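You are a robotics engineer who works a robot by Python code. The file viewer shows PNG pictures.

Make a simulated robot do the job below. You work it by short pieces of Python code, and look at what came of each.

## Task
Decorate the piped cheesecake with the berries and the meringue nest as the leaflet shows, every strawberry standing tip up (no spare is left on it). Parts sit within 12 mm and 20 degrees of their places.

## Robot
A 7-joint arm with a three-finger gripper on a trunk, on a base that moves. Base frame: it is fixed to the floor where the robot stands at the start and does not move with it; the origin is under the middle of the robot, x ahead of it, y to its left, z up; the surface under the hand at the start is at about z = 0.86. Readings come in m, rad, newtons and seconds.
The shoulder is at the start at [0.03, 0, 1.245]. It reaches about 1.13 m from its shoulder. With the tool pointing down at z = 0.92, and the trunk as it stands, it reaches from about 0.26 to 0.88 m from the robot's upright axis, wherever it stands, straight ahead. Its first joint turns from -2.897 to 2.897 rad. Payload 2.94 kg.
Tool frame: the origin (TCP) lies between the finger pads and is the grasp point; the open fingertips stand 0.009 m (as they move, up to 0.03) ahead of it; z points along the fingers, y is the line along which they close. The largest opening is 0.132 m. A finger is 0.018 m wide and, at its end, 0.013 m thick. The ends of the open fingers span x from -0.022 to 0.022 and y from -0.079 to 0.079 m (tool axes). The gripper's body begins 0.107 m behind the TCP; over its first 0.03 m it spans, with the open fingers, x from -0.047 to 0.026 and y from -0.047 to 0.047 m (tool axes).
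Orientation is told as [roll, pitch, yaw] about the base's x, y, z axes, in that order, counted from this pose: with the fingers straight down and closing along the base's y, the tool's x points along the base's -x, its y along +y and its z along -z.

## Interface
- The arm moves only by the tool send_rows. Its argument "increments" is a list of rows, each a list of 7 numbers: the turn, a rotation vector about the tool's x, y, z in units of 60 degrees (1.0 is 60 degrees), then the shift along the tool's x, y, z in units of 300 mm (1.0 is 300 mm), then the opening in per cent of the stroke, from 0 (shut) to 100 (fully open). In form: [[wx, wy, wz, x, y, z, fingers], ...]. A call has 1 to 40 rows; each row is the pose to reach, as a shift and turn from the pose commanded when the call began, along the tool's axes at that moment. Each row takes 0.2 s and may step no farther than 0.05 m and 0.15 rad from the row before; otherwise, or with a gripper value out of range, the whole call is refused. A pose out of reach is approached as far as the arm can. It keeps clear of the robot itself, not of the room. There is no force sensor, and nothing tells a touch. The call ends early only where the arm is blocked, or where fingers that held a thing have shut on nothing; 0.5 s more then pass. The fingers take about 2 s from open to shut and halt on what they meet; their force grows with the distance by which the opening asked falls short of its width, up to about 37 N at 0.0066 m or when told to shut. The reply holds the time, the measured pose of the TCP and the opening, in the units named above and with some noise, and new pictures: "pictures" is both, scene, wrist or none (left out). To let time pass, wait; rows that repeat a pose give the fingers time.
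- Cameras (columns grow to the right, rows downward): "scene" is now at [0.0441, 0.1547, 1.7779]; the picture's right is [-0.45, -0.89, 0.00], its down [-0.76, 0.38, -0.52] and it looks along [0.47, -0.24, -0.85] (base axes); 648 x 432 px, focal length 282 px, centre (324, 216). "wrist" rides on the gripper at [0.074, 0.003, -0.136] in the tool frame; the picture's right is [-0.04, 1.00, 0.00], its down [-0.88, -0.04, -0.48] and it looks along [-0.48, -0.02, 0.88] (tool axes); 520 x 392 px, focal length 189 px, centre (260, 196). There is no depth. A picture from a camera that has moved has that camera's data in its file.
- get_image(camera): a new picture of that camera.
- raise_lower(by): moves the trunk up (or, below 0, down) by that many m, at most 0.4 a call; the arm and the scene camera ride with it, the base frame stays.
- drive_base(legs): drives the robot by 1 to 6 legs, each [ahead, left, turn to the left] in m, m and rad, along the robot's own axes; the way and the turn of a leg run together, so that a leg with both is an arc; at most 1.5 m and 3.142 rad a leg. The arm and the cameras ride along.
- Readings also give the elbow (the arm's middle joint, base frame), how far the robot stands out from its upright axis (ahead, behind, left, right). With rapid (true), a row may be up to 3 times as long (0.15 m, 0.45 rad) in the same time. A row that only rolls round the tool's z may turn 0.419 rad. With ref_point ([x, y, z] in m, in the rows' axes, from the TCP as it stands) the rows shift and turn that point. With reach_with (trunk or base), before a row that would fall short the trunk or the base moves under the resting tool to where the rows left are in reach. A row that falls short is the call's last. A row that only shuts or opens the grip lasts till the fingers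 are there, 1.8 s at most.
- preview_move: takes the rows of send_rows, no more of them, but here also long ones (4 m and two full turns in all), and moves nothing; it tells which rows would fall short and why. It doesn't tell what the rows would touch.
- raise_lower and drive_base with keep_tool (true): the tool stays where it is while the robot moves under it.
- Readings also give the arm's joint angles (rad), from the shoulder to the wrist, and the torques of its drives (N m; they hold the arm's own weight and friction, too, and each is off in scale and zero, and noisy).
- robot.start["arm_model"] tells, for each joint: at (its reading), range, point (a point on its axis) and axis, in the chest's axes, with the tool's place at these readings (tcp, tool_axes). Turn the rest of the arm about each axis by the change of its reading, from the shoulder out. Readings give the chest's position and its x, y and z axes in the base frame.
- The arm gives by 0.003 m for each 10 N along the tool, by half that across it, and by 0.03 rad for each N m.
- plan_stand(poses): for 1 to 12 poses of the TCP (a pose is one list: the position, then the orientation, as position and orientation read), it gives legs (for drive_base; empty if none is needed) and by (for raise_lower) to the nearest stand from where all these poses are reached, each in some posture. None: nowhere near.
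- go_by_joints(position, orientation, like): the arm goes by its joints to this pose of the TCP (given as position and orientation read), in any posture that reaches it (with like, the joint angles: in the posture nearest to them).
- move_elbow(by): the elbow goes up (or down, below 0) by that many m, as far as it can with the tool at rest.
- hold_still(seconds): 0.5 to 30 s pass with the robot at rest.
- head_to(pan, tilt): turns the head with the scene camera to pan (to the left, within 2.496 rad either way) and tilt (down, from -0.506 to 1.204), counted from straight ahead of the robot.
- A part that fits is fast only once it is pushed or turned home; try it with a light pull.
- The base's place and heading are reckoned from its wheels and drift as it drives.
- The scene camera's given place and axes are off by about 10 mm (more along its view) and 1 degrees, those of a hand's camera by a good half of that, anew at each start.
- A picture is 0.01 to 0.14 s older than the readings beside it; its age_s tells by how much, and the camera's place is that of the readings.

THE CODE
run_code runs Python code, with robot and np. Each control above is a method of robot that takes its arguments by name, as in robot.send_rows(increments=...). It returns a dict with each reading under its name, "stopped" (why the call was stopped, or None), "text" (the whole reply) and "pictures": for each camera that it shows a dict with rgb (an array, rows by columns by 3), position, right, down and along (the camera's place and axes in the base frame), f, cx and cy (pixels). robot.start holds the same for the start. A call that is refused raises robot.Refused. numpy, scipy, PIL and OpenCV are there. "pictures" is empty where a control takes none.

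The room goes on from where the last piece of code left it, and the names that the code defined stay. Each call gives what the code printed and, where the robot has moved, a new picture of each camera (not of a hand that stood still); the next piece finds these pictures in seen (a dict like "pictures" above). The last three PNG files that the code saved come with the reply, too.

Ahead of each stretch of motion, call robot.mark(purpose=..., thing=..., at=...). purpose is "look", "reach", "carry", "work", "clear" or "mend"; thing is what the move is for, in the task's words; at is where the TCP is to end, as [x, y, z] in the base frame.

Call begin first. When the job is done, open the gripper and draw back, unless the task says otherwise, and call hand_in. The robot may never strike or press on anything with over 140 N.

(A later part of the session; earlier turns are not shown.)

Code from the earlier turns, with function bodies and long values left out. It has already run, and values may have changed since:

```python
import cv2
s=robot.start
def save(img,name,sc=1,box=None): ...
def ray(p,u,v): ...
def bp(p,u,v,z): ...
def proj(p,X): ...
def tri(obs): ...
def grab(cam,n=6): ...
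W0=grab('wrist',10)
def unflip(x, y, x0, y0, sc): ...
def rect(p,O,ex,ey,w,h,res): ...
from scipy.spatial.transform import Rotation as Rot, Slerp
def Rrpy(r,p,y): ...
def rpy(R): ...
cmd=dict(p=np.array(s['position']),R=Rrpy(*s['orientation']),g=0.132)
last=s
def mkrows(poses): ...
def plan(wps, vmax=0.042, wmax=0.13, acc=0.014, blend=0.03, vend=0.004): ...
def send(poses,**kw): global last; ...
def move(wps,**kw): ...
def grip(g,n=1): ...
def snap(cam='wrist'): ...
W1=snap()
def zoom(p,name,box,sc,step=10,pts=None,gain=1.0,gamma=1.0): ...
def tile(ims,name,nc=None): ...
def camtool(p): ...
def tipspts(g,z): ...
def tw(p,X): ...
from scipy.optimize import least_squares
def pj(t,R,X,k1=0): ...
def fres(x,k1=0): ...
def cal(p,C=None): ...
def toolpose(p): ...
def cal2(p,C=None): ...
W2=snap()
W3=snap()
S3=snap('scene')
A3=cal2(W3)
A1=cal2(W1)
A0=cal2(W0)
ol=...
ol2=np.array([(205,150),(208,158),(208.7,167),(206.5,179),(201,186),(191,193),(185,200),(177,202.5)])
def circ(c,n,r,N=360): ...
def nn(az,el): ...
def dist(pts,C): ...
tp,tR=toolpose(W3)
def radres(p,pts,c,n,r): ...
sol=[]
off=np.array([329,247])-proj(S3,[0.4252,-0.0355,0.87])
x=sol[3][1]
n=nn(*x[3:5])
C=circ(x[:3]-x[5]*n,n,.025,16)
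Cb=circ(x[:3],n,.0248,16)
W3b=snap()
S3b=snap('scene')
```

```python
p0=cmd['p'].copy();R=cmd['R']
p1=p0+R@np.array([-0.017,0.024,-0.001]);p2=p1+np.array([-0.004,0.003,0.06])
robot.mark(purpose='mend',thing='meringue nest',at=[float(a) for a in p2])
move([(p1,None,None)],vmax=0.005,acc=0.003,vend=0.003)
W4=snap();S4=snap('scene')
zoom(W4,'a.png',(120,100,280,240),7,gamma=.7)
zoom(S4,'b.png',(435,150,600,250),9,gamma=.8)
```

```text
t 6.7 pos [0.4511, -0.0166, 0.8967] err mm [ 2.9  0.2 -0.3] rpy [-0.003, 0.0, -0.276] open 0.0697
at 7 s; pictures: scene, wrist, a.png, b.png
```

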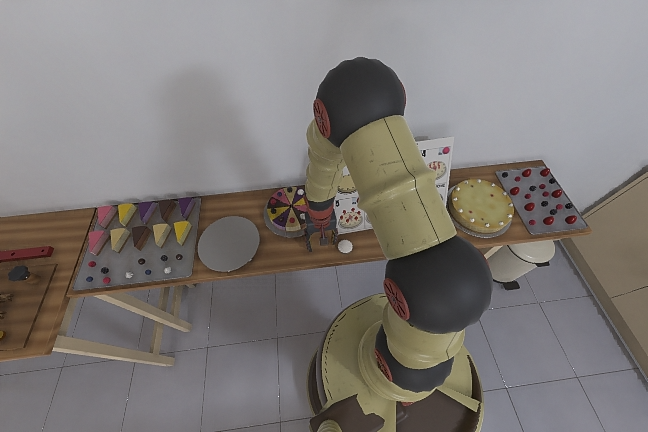

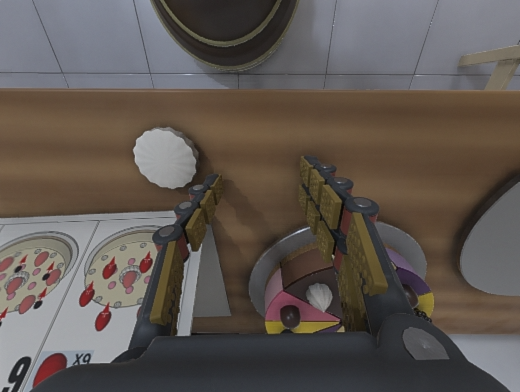

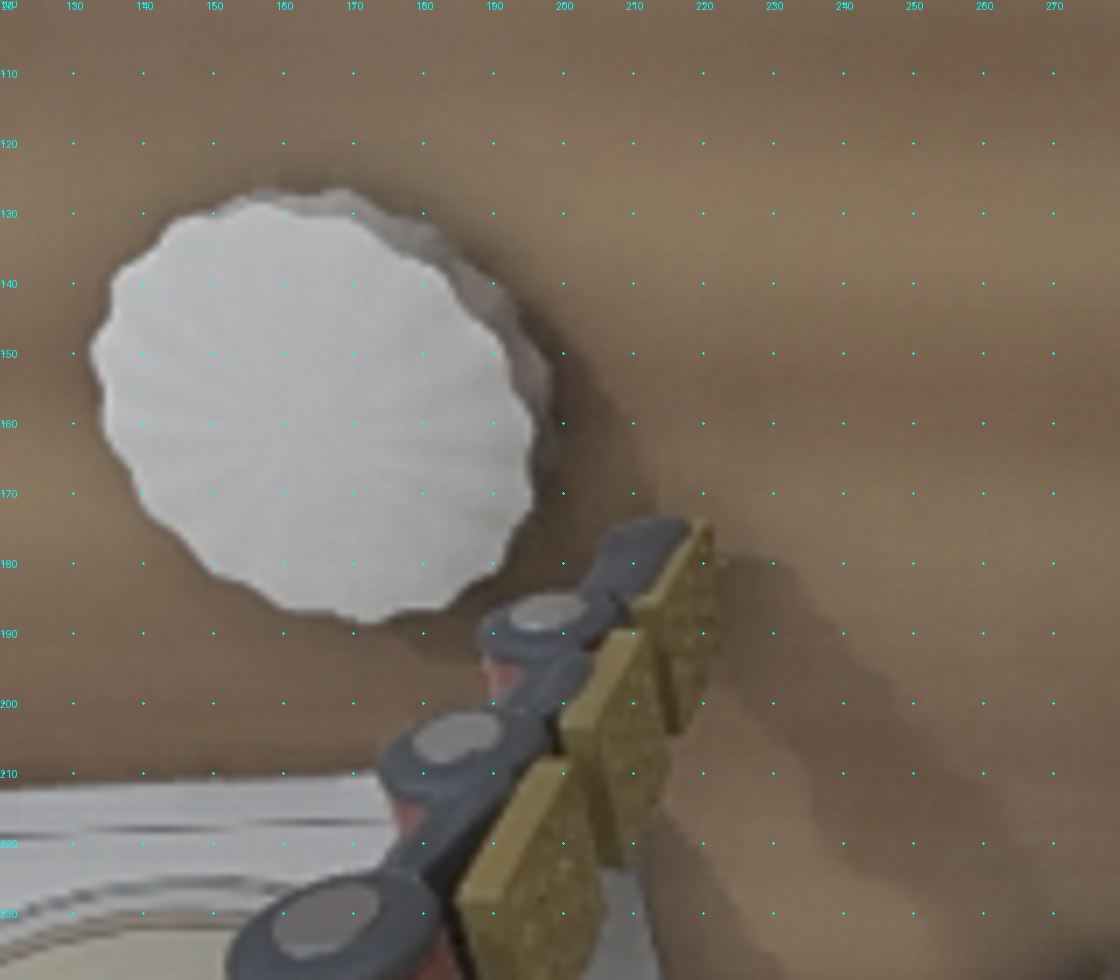

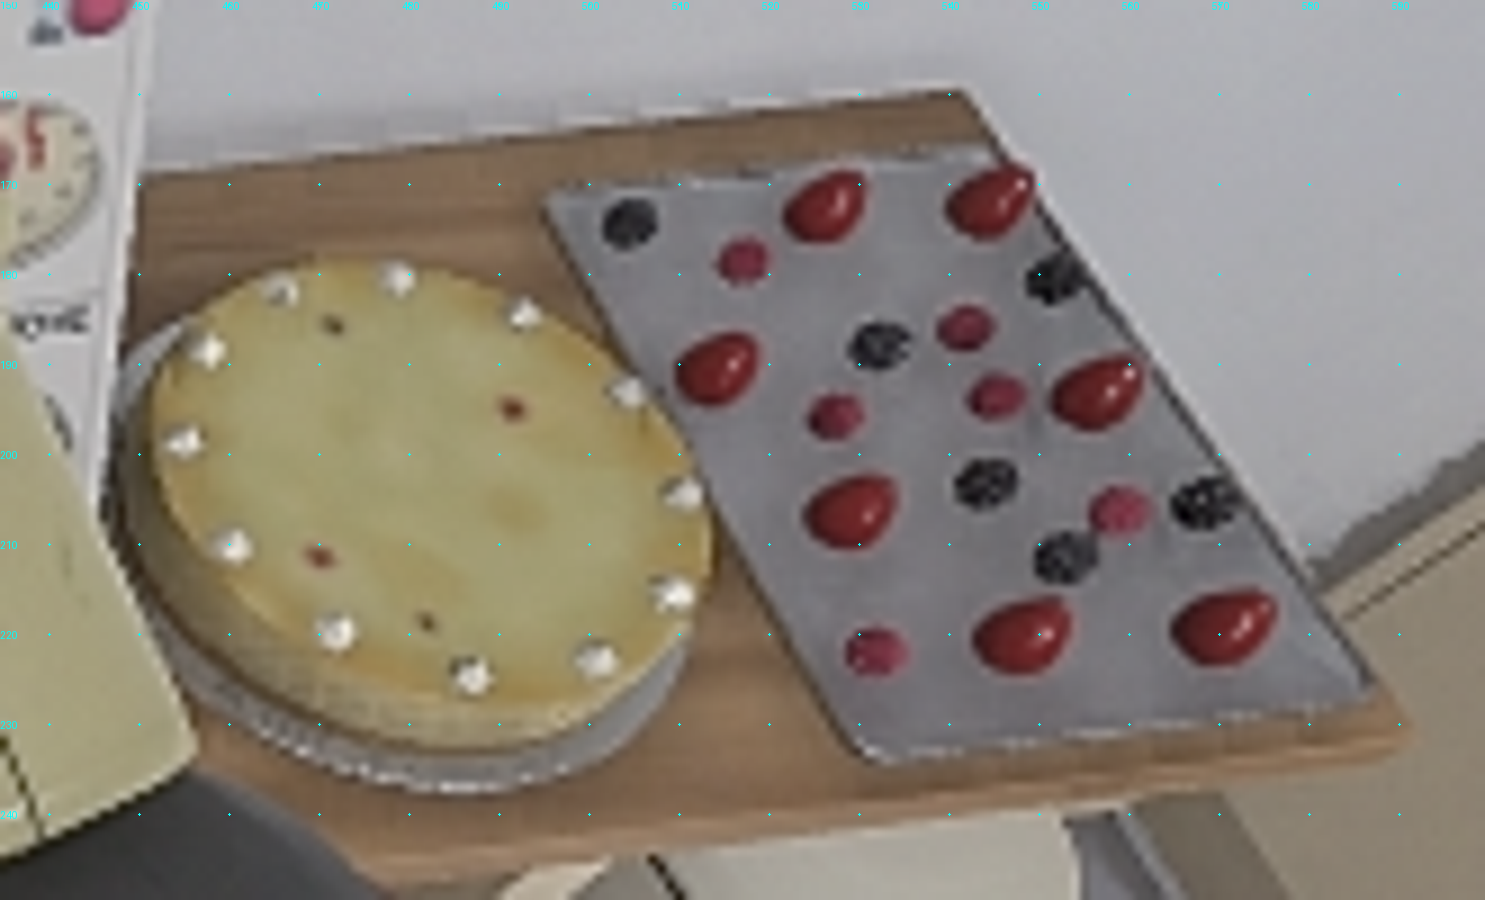

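```python
A4=cal2(W4)
print('leafBL',tri([(A1,239.2,191.6),(A3,232.2,222.6)]))
ol=np.array([(157,128.5),(170,131),(182,138),(191,148),(195.5,160),(195.5,171),(191,181),(183,186.5),(172,188.5),(160,186.5),(149,181),(140,172.5),(134.5,161),(132.5,149),(136,139),(145,131)])
for z in(0.874,0.877,0.88):
    P=np.array([bp(A4,u,v,z) for u,v in ol]);f=least_squares(lambda x:np.linalg.norm(P[:,:2]-x[:2],axis=1)-x[2],[*P[:,:2].mean(0),.025]);print(z,f.x,np.std(f.fun))
PSI=-0.318;en=np.array([np.cos(PSI),np.sin(PSI),0]);et=np.array([-np.sin(PSI),np.cos(PSI),0])
nt=lambda X:np.stack([np.array(X)@en,np.array(X)@et,np.array(X)[...,2]],-1)
# scene camera correction from wrist-measured points
A0=cal2(W0)
ros_s=[(472,220),(460.3,210.3),(455,198.7),(457.7,188.5),(465.7,182)];ros_w=[(29,35),(56.5,77),(62.5,112.5),(51,133.5),(26.5,141.5)]
pts=[([0.4252,-0.0355,0.87],(329.3,247)),([0.461,-0.077,0.865],(335.4,234.5)),([0.6815,0.0047,0.9175],(289.5,189.3)),([0.6169,-0.0411,0.9148],(307.5,198)),([0.473,-0.2825,0.9671],(386.5,195.4))]
def scal(p,x):
    q=dict(p);M=Rot.from_rotvec(x[3:6]).as_matrix()
    q.update(position=p['position']+x[:3],right=M@p['right'],down=M@p['down'],along=M@p['along'],cx=323.5,cy=215.5);return q
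def sres(x):
    q=scal(S4,x)
    return np.r_[np.concatenate([proj(q,X)-uv for X,uv in pts]),np.concatenate([proj(q,bp(A0,*w,x[6]))-uv for w,uv in zip(ros_w,ros_s)]),x[:3]/.02,x[3:6]/.03]
f=least_squares(sres,[0,0,0,0,0,0,.92]);print(f.x,f.fun);B4=scal(S4,f.x);zr=f.x[6]
RS=ros_s+[(479,180.5),(492.8,184.3),(504.3,193),(510.5,204.3),(509.3,215.7),(501,223),(487,224.7)]
P=np.array([bp(B4,u,v,zr) for u,v in RS]);print('cake',P.mean(0),nt(P.mean(0)),np.linalg.norm(P-P.mean(0),axis=1))
bs=dict(s=[(526,172.5),(544.5,172),(514,190.5),(556.3,193),(529,206.3),(548,220),(570.3,219)],r=[(517.2,178.5),(541.8,186),(527.3,195.7),(545.2,193.5),(559,206.2),(531.8,222)],b=[(504.5,174.2),(551.8,180.5),(532.2,187.8),(544,203),(568.3,205.3),(553,211.5)])
B0={k+str(i):bp(B4,u,v,0.883 if k=='s' else 0.875) for k in bs for i,(u,v) in enumerate(bs[k])}
for k in B0:print(k,nt(B0[k]))
print('pedal',nt(bp(B4,511,286,0.02)),'edge',nt(bp(A4,260,90,.862)),nt(bp(A4,10,89,.862)),'leaf',nt(bp(A4,120,212.3,.864)),nt(bp(A0,105.5,91.3,.864)))
```

```text
leafBL (array([ 0.4611, -0.0764,  0.8669]), [array([0.0421, 0.0097]), array([-0.059 , -0.0126])])
0.874 [ 0.4076 -0.0855  0.0251] 0.0001762784943809944
0.877 [ 0.4072 -0.0837  0.0246] 0.00017275661322178968
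0.88 [ 0.4068 -0.082   0.0241] 0.0001692347320625872
[ 0.0085  0.0012 -0.0032  0.0117  0.0018  0.0173  0.9025] [-0.1363 -0.4411 -0.3585 -0.0559  0.0056  0.2592  0.1596  0.2861  0.3274
 -0.108   0.4159 -0.0919 -0.0086 -0.0119  0.0302 -0.1345 -0.435   0.3058
 -0.0809 -0.0015  0.4237  0.0601 -0.1604  0.3912  0.0594  0.5766]
cake [ 0.3271 -0.6211  0.9025] [ 0.5049 -0.4877  0.9025] [0.0997 0.0997 0.1    0.0982 0.0993 0.0994 0.1008 0.1    0.0991 0.0989
 0.0991 0.0992]
s0 [ 0.627  -0.7339  0.883 ]
s1 [ 0.6193 -0.8088  0.883 ]
s2 [ 0.5488 -0.6436  0.883 ]
s3 [ 0.5156 -0.7984  0.883 ]
s4 [ 0.4723 -0.6643  0.883 ]
s5 [ 0.4072 -0.7025  0.883 ]
s6 [ 0.4003 -0.7846  0.883 ]
r0 [ 0.6082 -0.6918  0.875 ]
r1 [ 0.5596 -0.7694  0.875 ]
r2 [ 0.5233 -0.6897  0.875 ]
r3 [ 0.5238 -0.7634  0.875 ]
r4 [ 0.4617 -0.7834  0.875 ]
r5 [ 0.4109 -0.6475  0.875 ]
b0 [ 0.6361 -0.6517  0.875 ]
b1 [ 0.5799 -0.8231  0.875 ]
b2 [ 0.5564 -0.7276  0.875 ]
b3 [ 0.4829 -0.7354  0.875 ]
b4 [ 0.4608 -0.8203  0.875 ]
b5 [ 0.4427 -0.7483  0.875 ]
pedal [ 0.3816 -1.0585  0.02  ] edge [0.3628 0.1237 0.862 ] [ 0.3628 -0.0624  0.862 ] leaf [ 0.4699 -0.0156  0.864 ] [ 0.4855 -0.3472  0.864 ]
at 7 s; pictures: none, as the robot has not moved
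```

```python
AM=s['arm_model'];q_at=np.array(AM['at']);PT=np.array(AM['point']);AX=np.array(AM['axis']);AX/=np.linalg.norm(AX,axis=1)[:,None];RNG=np.array(AM['range'])
def fk(q):
    R=np.eye(3);t=np.zeros(3);ps=[];ax=[]
    for i in range(7):
        ps.append(R@PT[i]+t);ax.append(R@AX[i]);Ri=Rot.from_rotvec(AX[i]*(q[i]-q_at[i])).as_matrix();t=t+R@(PT[i]-Ri@PT[i]);R=R@Ri
    p=R@np.array(AM['tcp'])+t;return p,R@np.array(AM['tool_axes']).T,np.array(ps),np.array(ax)
def ik(q,p,R):
    q=np.array(q,float)
    for _ in range(60):
        a,B,ps,ax=fk(q);e=np.r_[p-a,Rot.from_matrix(R@B.T).as_rotvec()*.3]
        if np.linalg.norm(e)<1e-5:break
        J=np.r_[np.cross(ax,a-ps).T,ax.T*.3];dq=J.T@np.linalg.solve(J@J.T+1e-5*np.eye(6),e);q=np.clip(q+dq*min(1,.2/abs(dq).max()),RNG[:,0],RNG[:,1])
    return q,np.linalg.norm(e)
W=lambda n,t,z:n*en+t*et+np.array([0,0,z])
Rz=lambda a:Rot.from_rotvec([0,0,a]).as_matrix()
def Rt(phi,th,roll=0):return Rrpy(0,-th,phi)@Rz(roll)
q=np.array(last['joint angles']);ch=np.array(last['chest position'])
PHI=PSI+0.35;hp=W(0.375,0.04,0.965)
D=W(-0.05,-0.52,0)
for a in np.linspace(0,1,8):q,e=ik(q,hp-ch-a*D,Rt(PHI,0))
print(q,e)
def trace(q,seq,c):
    for i,(p,R) in enumerate(seq):
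        q,e=ik(q,p-c,R)
        if i%2==0:print(np.round(q,2),round(e,4),nt(fk(q)[2][5]+c))
    return q
TH=np.radians(32)
seq=[(hp+(W(.405,.044,.90)-hp)*a,Rt(PHI,TH*a)) for a in np.linspace(0,1,5)]+[(W(.405,.044-.1*a,.93-.04*a),Rt(PHI,TH+(np.radians(88)-TH)*a,np.pi*a)) for a in np.linspace(0,1,12)]
q2=trace(q,seq,ch+D)
print(robot.plan_stand(poses=[[*map(float,p),*map(float,rpy(R))] for p,R in [seq[4],seq[-1],(B0['s1']+[0,0,.02],Rt(-.7,0)),(B0['s6']+[0,0,.02],Rt(-.7,0))]]))
```

```text
[-0.6268  0.6564  0.4299  1.259   0.0033  0.7985  0.5925] 1.3611694348842927e-08
[-0.63  0.66  0.43  1.26  0.    0.8   0.59] 0.0 [0.375  0.0399 1.233 ]
[-0.68  0.58  0.55  1.35 -0.37  0.46  0.96] 0.0 [0.3206 0.0166 1.1901]
[-0.73  0.43  0.97  1.15 -1.19  0.37  1.78] 0.0 [ 0.2716 -0.0047  1.1273]
[-0.74  0.26  1.19  1.06 -1.31  0.42  2.18] 0.0 [ 0.2532 -0.0205  1.1402]
[-0.77  0.06  1.66  0.75 -1.57  0.51  2.98] 0.0 [ 0.2201 -0.0507  1.1009]
[-0.84 -0.36  1.66  0.73 -1.68  0.76  3.  ] 0.3982 [ 0.195  -0.0184  1.3349]
[-0.89 -0.88  1.66  1.06 -1.69  1.01  3.  ] 0.6048 [ 0.1268 -0.1138  1.4523]
[-0.91 -1.47  1.66  1.5  -1.68  1.14  3.  ] 0.7387 [ 0.0702 -0.2496  1.4734]
[-0.9  -1.47  1.66  1.51 -1.73  1.17  3.  ] 0.8558 [ 0.0721 -0.2505  1.4675]
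{'stopped': None, 'text': 'legs: [[-0.075, -0.375, 0.0]]\nby: 0.0', 'legs': [[-0.075, -0.375, 0.0]], 'by': 0.0, 'pictures': {}}
at 7 s; pictures: scene, wrist
```

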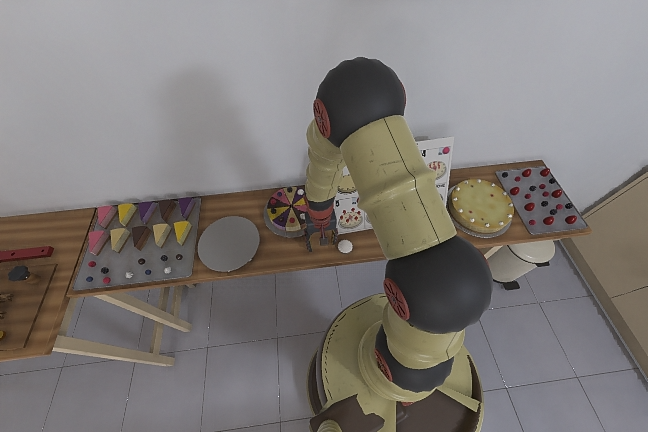

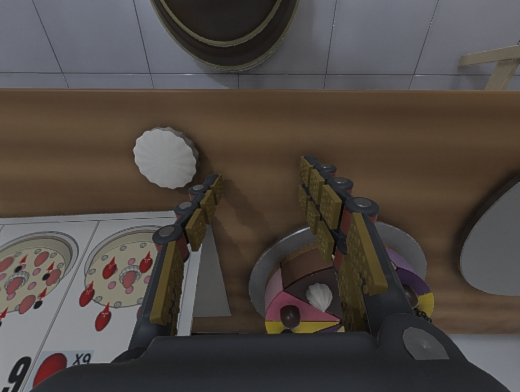

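```python
H=np.radians(88)
seq=[(hp+(W(.405,.044,.90)-hp)*a,Rt(PHI,TH*a)) for a in np.linspace(0,1,5)]+[(W(.405,.044-.06*a,.93-.04*a),Rt(PHI,TH+(H-TH)*a,-np.pi*a)) for a in np.linspace(0,1,16)]+[(W(.405,-.016,.93+.02*a),Rt(PHI,H*(1-a),-np.pi*(1-a))) for a in np.linspace(0,1,16)]
q2=trace(q,seq,ch+D)
```

```text
[-0.63  0.66  0.43  1.26  0.    0.8   0.59] 0.0 [0.375  0.0399 1.233 ]
[-0.68  0.58  0.55  1.35 -0.37  0.46  0.96] 0.0 [0.3206 0.0166 1.1901]
[-0.73  0.43  0.97  1.15 -1.19  0.37  1.78] 0.0 [ 0.2716 -0.0047  1.1273]
[-0.74  0.35  1.01  1.19 -1.34  0.4   1.72] 0.0 [ 0.258  -0.0137  1.1449]
[-0.76  0.29  1.15  1.15 -1.69  0.48  1.66] 0.0 [ 0.2327 -0.0309  1.1174]
[-0.79  0.29  1.21  1.16 -1.94  0.6   1.51] 0.0 [ 0.2103 -0.0471  1.0866]
[-0.81  0.34  1.23  1.18 -2.11  0.76  1.28] 0.0 [ 0.1912 -0.062   1.0529]
[-0.83  0.41  1.22  1.2  -2.21  0.94  0.98] 0.0 [ 0.1757 -0.0757  1.0168]
[-0.84  0.5   1.2   1.2  -2.27  1.12  0.65] 0.0 [ 0.1642 -0.0879  0.9788]
[-0.84  0.61  1.18  1.18 -2.3   1.29  0.29] 0.0 [ 0.1567 -0.0986  0.9395]
[-0.84  0.73  1.15  1.14 -2.32  1.45 -0.08] 0.0 [ 0.1534 -0.1078  0.8994]
[-0.84  0.53  1.17  1.27 -2.31  1.32  0.09] 0.0 [ 0.1556 -0.107   0.9681]
[-0.82  0.39  1.18  1.34 -2.27  1.06  0.43] 0.0 [ 0.1678 -0.1025  1.0239]
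[-0.78  0.28  1.16  1.37 -2.19  0.79  0.72] 0.0 [ 0.19   -0.0945  1.0761]
[-0.73  0.23  1.1   1.37 -1.99  0.54  0.91] 0.0 [ 0.2211 -0.0831  1.1224]
[-0.68  0.29  0.91  1.44 -1.59  0.36  0.89] 0.0 [ 0.2599 -0.069   1.161 ]
[-0.63  0.52  0.48  1.63 -0.91  0.28  0.62] 0.0 [ 0.3048 -0.0526  1.1905]
[-0.58  0.67  0.24  1.64 -0.25  0.43  0.35] 0.0 [ 0.3538 -0.0347  1.2097]
[-0.54  0.76  0.18  1.52  0.    0.69  0.5 ] 0.0 [ 0.405  -0.0161  1.218 ]
at 7 s; pictures: none, as the robot has not moved
```

```python
cmd['p']=cmd['p']+np.array([1.6,.2,-.6])/1000
fl=lambda a:[float(x) for x in a]
robot.mark(purpose='mend',thing='meringue nest',at=fl(hp))
move([(cmd['p']+[-.004,0,.05],None,0.085),(hp,Rt(PHI,0),0.085)])
W5=snap()
r=robot.drive_base(legs=[[float(D[0]),float(D[1]),0.0]],keep_tool=True);last=r;print(r['text'])
W6=snap();S6=snap('scene')
save(W6['rgb'],'a.png',2.5)
```

```text
t 8.7 pos [0.3672, -0.0763, 0.9661] err mm [-1.5  3.   1.1] rpy [0.006, -0.001, 0.03] open 0.0842
clock: 19.8
position: [0.3717, -0.0959, 0.9645]
orientation: [0.0, -0.001, 0.021]
opening: 0.0842
joint angles: [-0.632, 0.628, 0.438, 1.281, 0.0, 0.787, 0.599]
joint torques: [-0.93, -35.58, -21.83, -11.9, -0.22, -0.11, 0.16]
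elbow: [0.1031, -0.2901, 1.4969]
trunk travel left (down, up): [-0.309, 0.231]
robot x, y, heading: [-0.2137, -0.4909, -0.011]
stands out: [0.644, 0.298, 0.465, 0.27]
chest position: [-0.2051, -0.4863, 1.2439]
chest axes: [[0.9999, -0.0105, -0.0048], [0.0105, 0.9999, -0.0039], [0.0048, 0.0039, 1.0]]
head pan, tilt: [-0.466, 1.018]
at 20 s; pictures: scene, wrist, a.png
```

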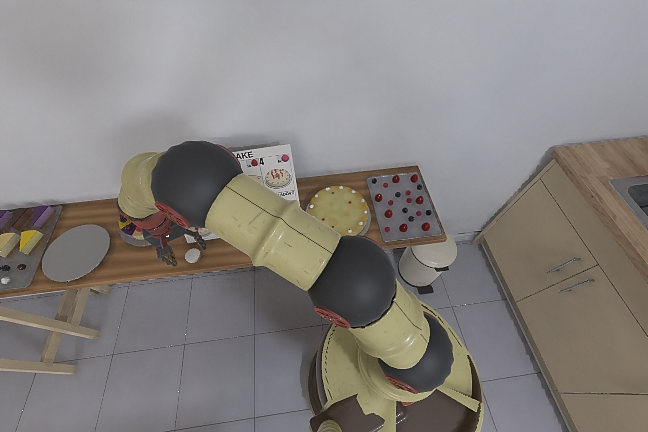

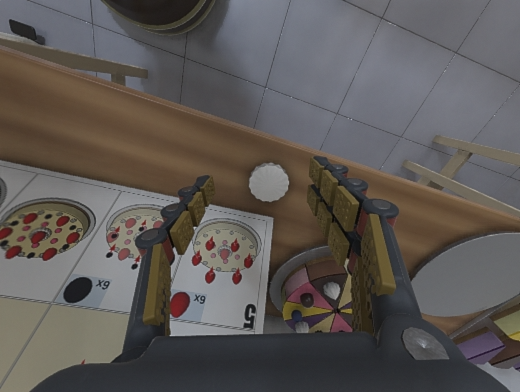

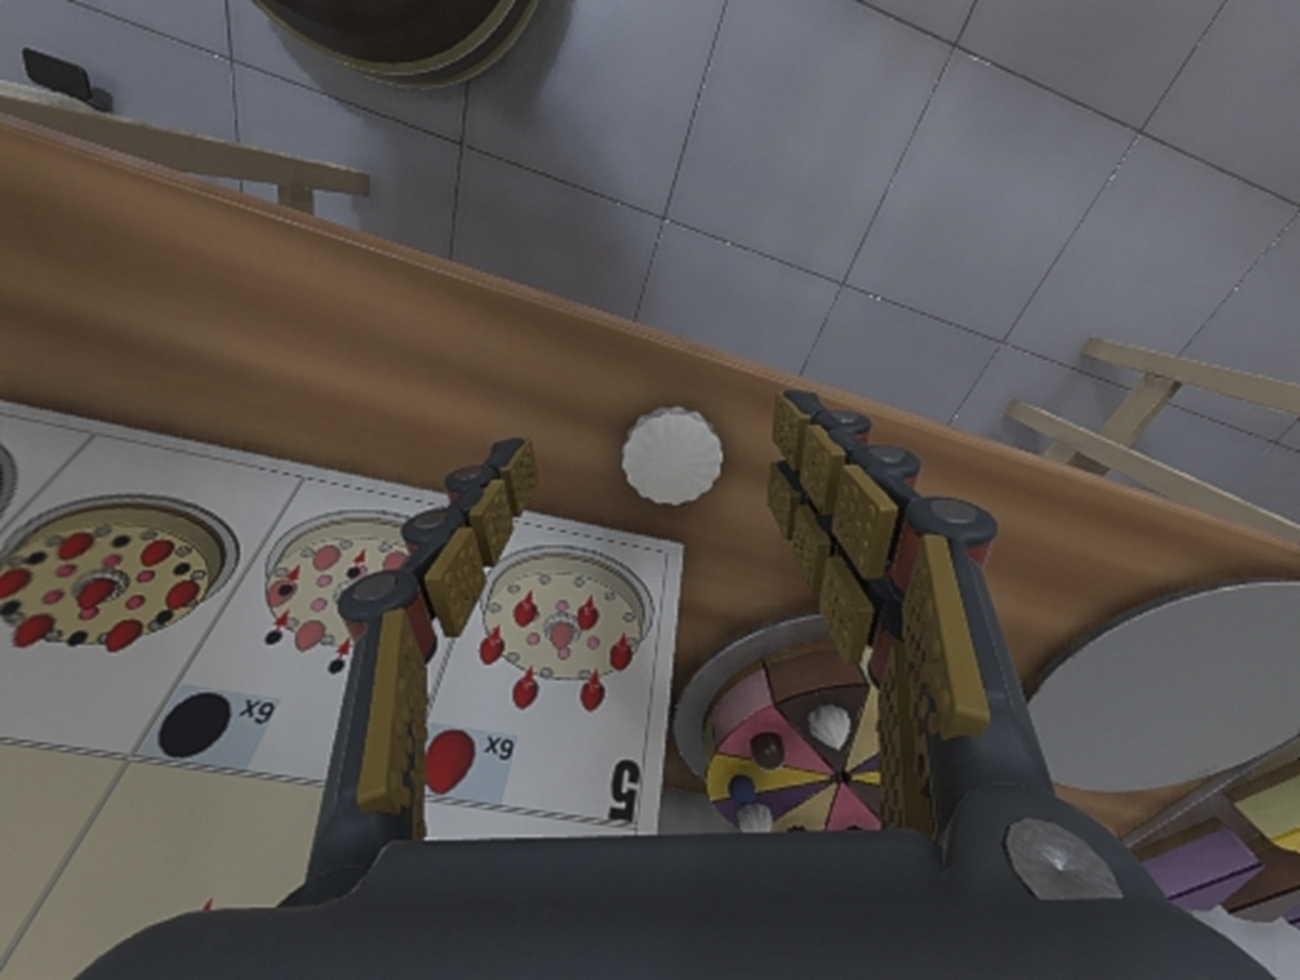

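```python
A6=cal2(W6);print(toolpose(W6)[0],rpy(toolpose(W6)[1]))
def whiteblob(p,uv,thr=115):
    a=p['rgb'].astype(int);m=((a.min(2)>thr)&(a[...,0]-a[...,2]<18)).astype(np.uint8)
    n,l=cv2.connectedComponents(m);k=l[int(uv[1]),int(uv[0])];assert k
    c=max(cv2.findContours((l==k).astype(np.uint8),cv2.RETR_EXTERNAL,cv2.CHAIN_APPROX_NONE)[0],key=len);return c[:,0].astype(float)
def fitcirc(A,ol,z):
    P=np.array([bp(A,u,v,z) for u,v in ol]);f=least_squares(lambda x:np.linalg.norm(P[:,:2]-x[:2],axis=1)-x[2],[*P[:,:2].mean(0),.025],loss='soft_l1',f_scale=.0005);return f.x,np.std(f.fun)
c,e=fitcirc(A6,whiteblob(W6,(268,183)),0.875);print(c,e,'leafBL',bp(A6,273.2,217.3,.866),'edge',nt(bp(A6,0,45,.862)),nt(bp(A6,519,220,.862)))
tp,tR=toolpose(W6);cmd['p']=tp.copy();cmd['R']=tR.copy()
NEST=np.array([c[0],c[1],0.0]);ZT=0.862
Rg=Rt(PHI,TH)
def nestgrasp(NEST,ZT):
    # the nest's side line passes through tool x=+0.007 at the fingertip; lower finger corner 1 mm over the table
    p=NEST-Rg@np.array([0.007,0,0.030]);p[2]=ZT+0.001-(Rg@np.array([0.022,0,0.030]))[2];return p
g=nestgrasp(NEST,ZT);pre=g+np.array([-0.008,0,0.028])
robot.mark(purpose='mend',thing='meringue nest',at=fl(g))
ps=plan([(pre,Rg,0.075)],wmax=0.1);print(robot.preview_move(increments=mkrows(ps))['text'])
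r=send(ps);print(r['joint angles'])
W7=snap();A7=cal2(W7)
for z in(.872,.875,.878):print(z,fitcirc(A7,whiteblob(W7,proj(A7,NEST+[0,0,.875])),z),fitcirc(A6,whiteblob(W6,(268,183)),z))
zoom(W7,'a.png',(190,130,330,240),9,gamma=.7,pts=proj(A7,circ(NEST+[0,0,.875],np.array([0,0,1.]),.025,24)))
```

```text
[ 0.373  -0.0964  0.9659] [ 0.0004 -0.0016  0.0232]
[ 0.404  -0.0852  0.0243] 0.0007489595315027445 leafBL [ 0.4618 -0.0778  0.866 ] edge [ 0.3536 -0.249   0.862 ] [0.3608 0.4289 0.862 ]
every row is in reach
t 22.6 pos [0.3846, -0.0849, 0.9277] err mm [-1.4  0.6 -0.4] rpy [-0.001, -0.555, 0.03] open 0.0744
[-0.77, 0.361, 0.942, 1.223, -1.134, 0.4, 1.752]
0.872 (array([ 0.4049, -0.0861,  0.0211]), np.float64(0.0034445775054992725)) (array([ 0.4053, -0.0851,  0.0246]), np.float64(0.0007592278744041182))
0.875 (array([ 0.4016, -0.0861,  0.0207]), np.float64(0.003364374126057758)) (array([ 0.404 , -0.0852,  0.0243]), np.float64(0.0007489595315027445))
0.878 (array([ 0.3983, -0.0862,  0.0202]), np.float64(0.003284162202758408)) (array([ 0.4026, -0.0854,  0.0239]), np.float64(0.0007386913693716167))
at 23 s; pictures: scene, wrist, a.png
```

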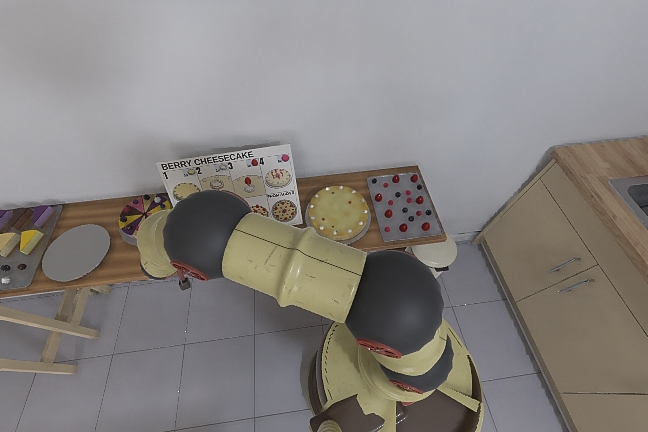

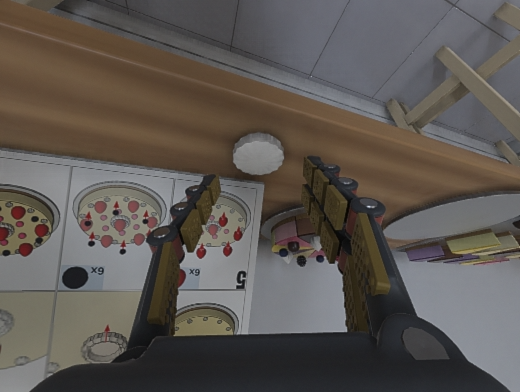

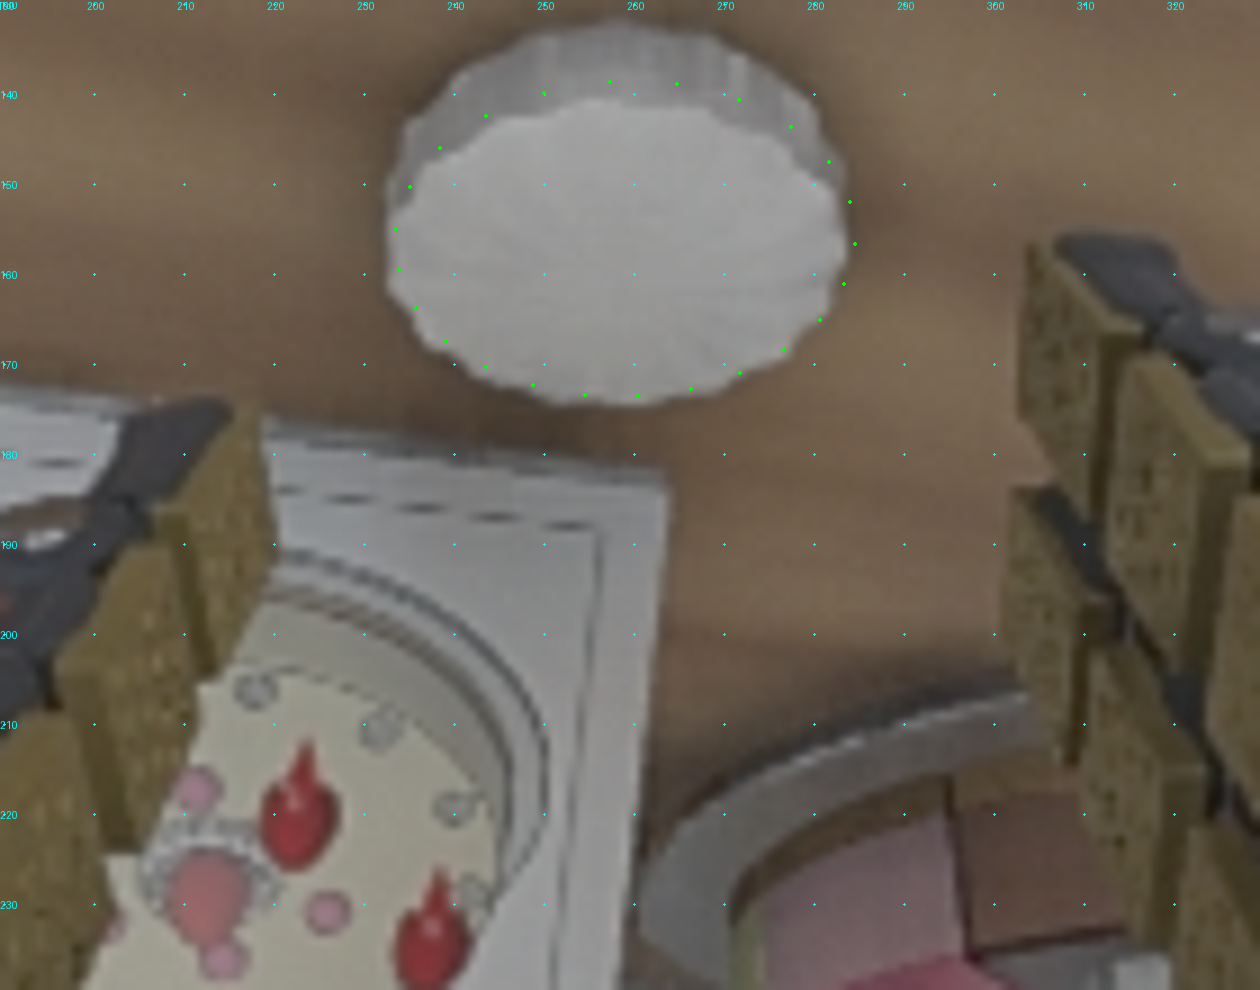

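```python
ol7=np.array([(256,140.5),(266,141.3),(274,144.5),(280,149),(283.5,157),(281.5,163),(277.5,168),(271,172),(261,174.5),(251,174),(243,171.5),(237,167.5),(232.6,160),(234.5,153),(239,147),(246,142.7)])
ol6=np.array([(268,165),(277,166),(285,171),(288.7,180),(287.5,190),(282,197.5),(274,201),(266,201.5),(257,198),(251,191),(248.5,182),(251,173),(258,167)])
for z in(.872,.875,.878,.881):print(z,fitcirc(A7,ol7,z),fitcirc(A6,ol6,z))
print('leafBL',tri([(A6,273.2,217.3),(A7,264.3,183.7)]))
print('inner corner',tri([(A6,267.5,221.3),(A7,256.3,188.3)]))
X=tri([(A6,273.2,217.3),(A7,264.3,183.7)])[0]
for dz in(0.002,.003,.004):print(proj(A7,X-[0,0,dz]))
zoom(W6,'a.png',(235,150,305,235),12,gamma=.7,pts=ol6)
```

```text
0.872 (array([ 0.4095, -0.0862,  0.0254]), np.float64(0.00023408956616332983)) (array([ 0.4059, -0.0849,  0.0262]), np.float64(0.0005435043127414051))
0.875 (array([ 0.4061, -0.0862,  0.0248]), np.float64(0.00022866308981043477)) (array([ 0.4046, -0.085 ,  0.0258]), np.float64(0.0005361714709214934))
0.878 (array([ 0.4027, -0.0862,  0.0243]), np.float64(0.0002232380264458155)) (array([ 0.4032, -0.0852,  0.0255]), np.float64(0.0005288389476016211))
0.881 (array([ 0.3993, -0.0863,  0.0237]), np.float64(0.00021781431522827435)) (array([ 0.4019, -0.0854,  0.0251]), np.float64(0.0005215067177903828))
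leafBL (array([ 0.4614, -0.0781,  0.8665]), [array([-0.194 , -0.0106]), array([0.2206, 0.0161])])
inner corner (array([ 0.4649, -0.0875,  0.8711]), [array([-0.8275, -0.0775]), array([0.933 , 0.0908])])
[264.4616 182.4191]
[264.4323 181.7747]
[264.4031 181.133 ]
at 23 s; pictures: a.png
```

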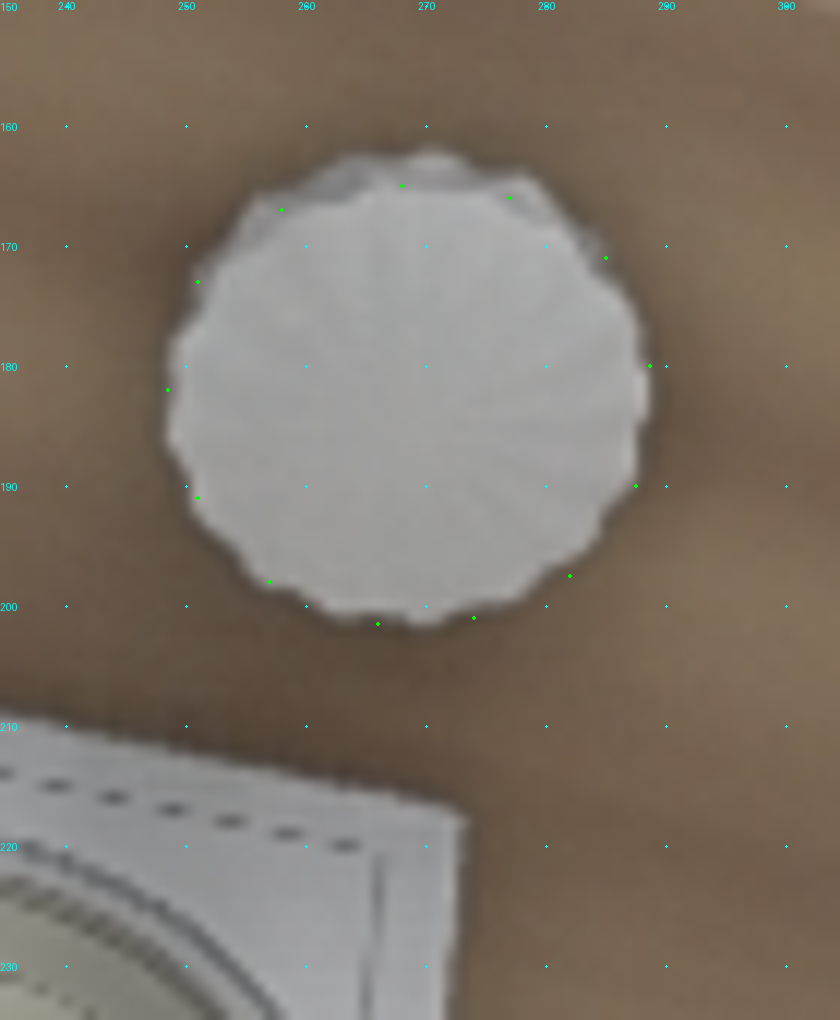

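```python
NEST=np.array([0.4040,-0.086,0]);g=nestgrasp(NEST,0.8628)
tp,tR=toolpose(W7);print(tp-cmd['p']);cmd['p']=cmd['p']+0.6*(tp-cmd['p'])
move([(g,Rg,0.066)],vmax=0.012,acc=0.007,vend=0.003)
W8=snap();A8=cal2(W8);print(toolpose(W8)[0]-g,last['joint torques'])
uv=proj(A8,circ(NEST+[0,0,.877],np.array([0,0,1.]),.021,24)).round().astype(int);px=W8['rgb'][uv[:,1],uv[:,0]].astype(int)
ok=((px[:,0]-px[:,2])<18).all();print(ok)
if ok:
    grip(0.045,2);print(last['joint torques'])
W9=snap();A9=cal2(W9)
tile([zoom(p,None,(205,135,315,225),7,gamma=.7,pts=proj(a,circ(NEST+[0,0,.877],np.array([0,0,1.]),.025,24))) for p,a in((W8,A8),(W9,A9))],'a.png')
```

```text
[ 0.0013  0.0004 -0.0007]
t 23.8 pos [0.391, -0.0867, 0.9009] err mm [-3.  -0.4  0. ] rpy [-0.003, -0.554, 0.03] open 0.0655
[-0.0005 -0.0003 -0.0001] [-0.75, -31.9, -21.48, -11.05, -0.77, 0.02, 0.22]
True
t 25.3 pos [0.3906, -0.0865, 0.9011] err mm [-3.4 -0.2  0.2] rpy [0.003, -0.555, 0.026] open 0.048
[-0.35, -32.23, -21.53, -10.78, -0.75, 0.03, 0.23]
at 25 s; pictures: scene, wrist, a.png
```

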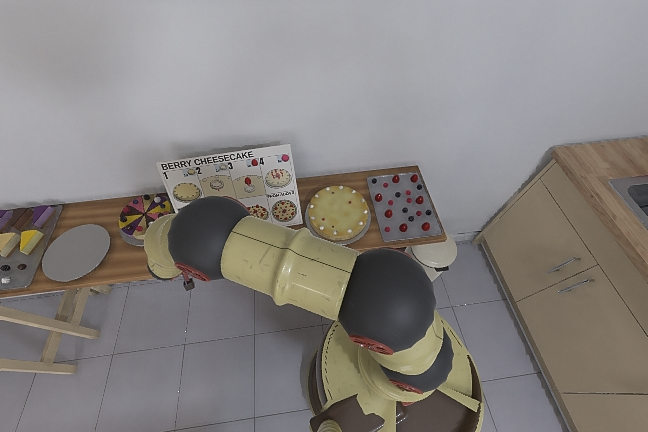

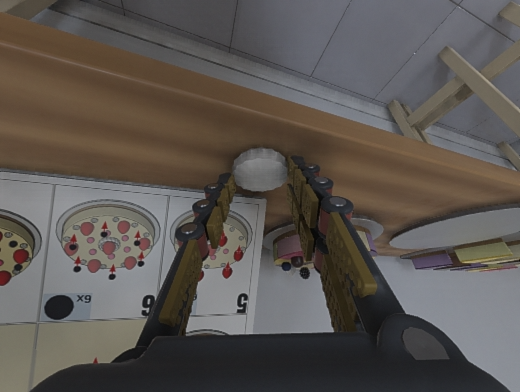

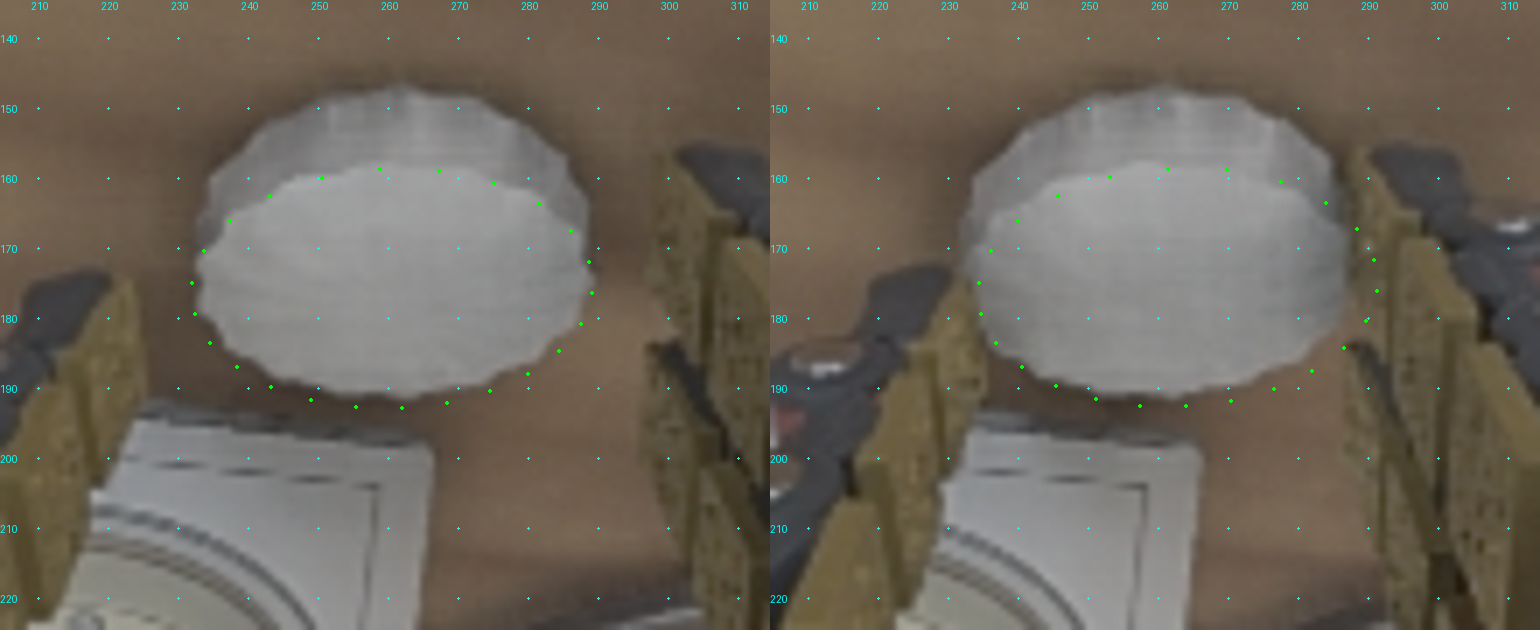

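```python
tp,tR=toolpose(W8);cmd['p']=tp.copy()
nc=np.array([0.008,0,0.031]);c0=cmd['p']+cmd['R']@nc;print(nt(c0))
c1=W(0.418,0.04,0.905);c2=W(0.430,0.0,0.912);Rh=Rt(PHI,H,-np.pi)
robot.mark(purpose='mend',thing='meringue nest',at=fl(c2-Rh@nc-[0,0,.016]))
ps=[(c0+(c1-c0)*a-Rg@nc,Rg,0.045) for a in(.12,.38,.7)]
N=27
v=np.minimum(1,np.minimum((np.arange(N)+1)/3,(N-np.arange(N))/4));al=np.cumsum(v)/v.sum()
for a in al:
    R=Rt(PHI,TH+(H-TH)*a,-np.pi*a);c=c1+(c2-c1)*a+np.array([0,0,.022*np.sin(np.pi*a)]);ps.append((c-R@nc,R,0.045))
pv=robot.preview_move(increments=mkrows(ps))['text'];print(pv)
if 'every row' in pv:
    r=send(ps);print(r['joint angles'],r['joint torques'])
W10=snap();A10=cal2(W10);tp,tR=toolpose(W10);print(tp-cmd['p'],Rot.from_matrix(tR@cmd['R'].T).as_rotvec())
save(W10['rgb'],'a.png',3)
```

```text
[0.4099 0.0441 0.8703]
every row is in reach
t 31.8 pos [0.3737, -0.1356, 0.9057] err mm [-3.5 -0.2  0.6] rpy [-0.051, 1.534, 3.118] open 0.048
[-0.89, 0.714, 1.101, 1.204, -2.285, 1.459, -0.086] [-0.97, -30.51, -16.18, -5.16, -0.49, 2.9, 0.11]
[-0.002  -0.0001 -0.0015] [ 0.0011  0.0026 -0.0018]
at 32 s; pictures: scene, wrist, a.png
```

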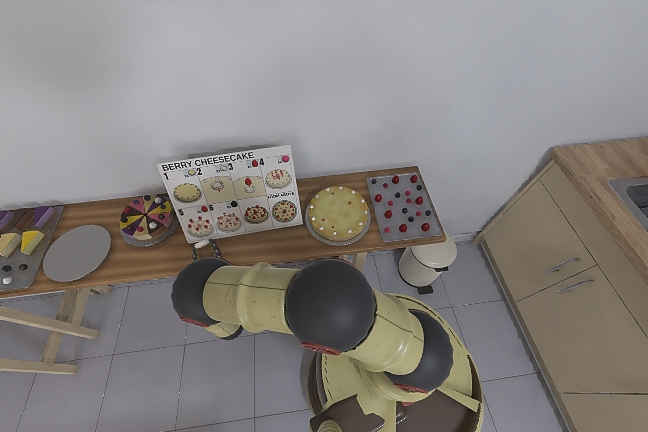

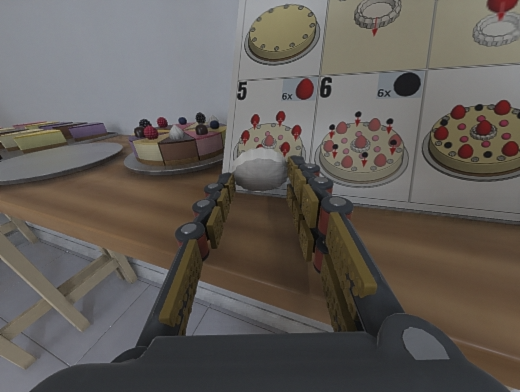

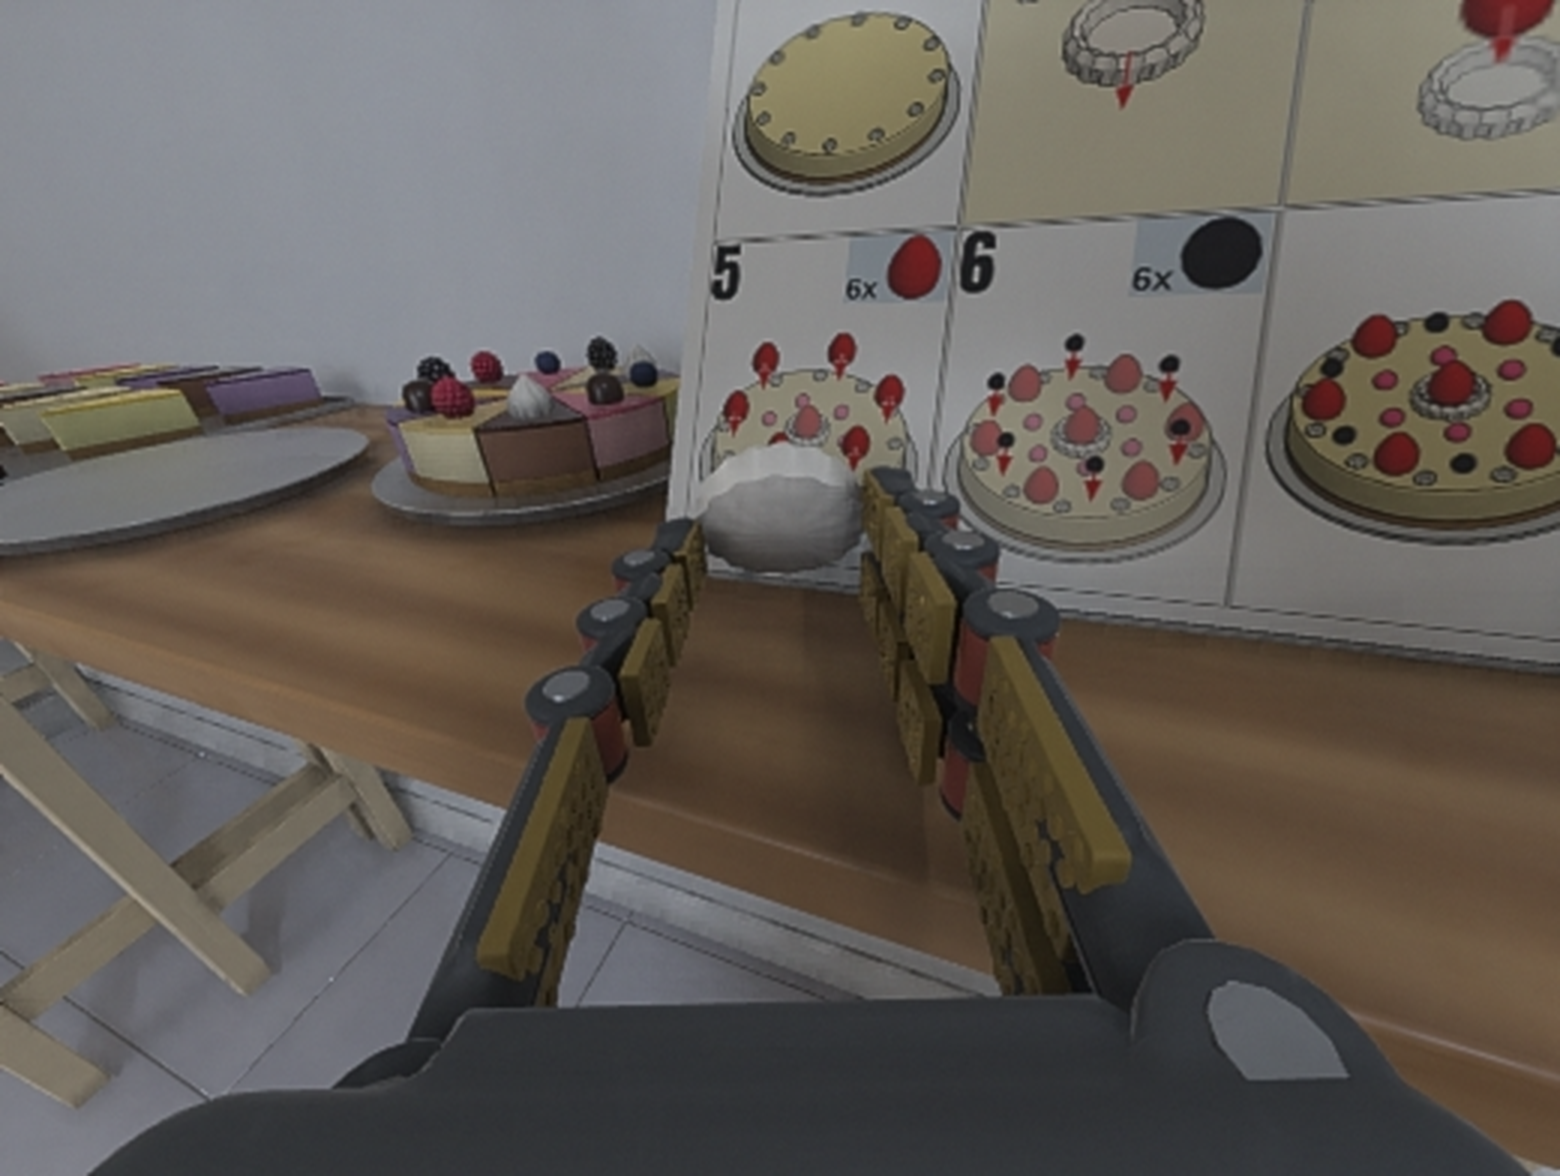

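```python
p=cmd['p']+np.array([0.003,0,-0.0165])
robot.mark(purpose='mend',thing='meringue nest',at=fl(p))
ps=plan([(p,None,None)],vmax=0.008,acc=0.006,vend=0.002)
send(ps+[(p,cmd['R'],0.068)]*3);print(last['joint torques'])
W11=snap();A11=cal2(W11);zoom(W11,'a.png',(190,130,330,260),8,gamma=.7)
```

```text
t 33.8 pos [0.3774, -0.1353, 0.889] err mm [-2.8  0.1  0.4] rpy [-0.047, 1.534, 3.124] open 0.0675
[-0.59, -30.29, -15.81, -4.65, -0.52, 2.87, 0.11]
at 34 s; pictures: scene, wrist, a.png
```

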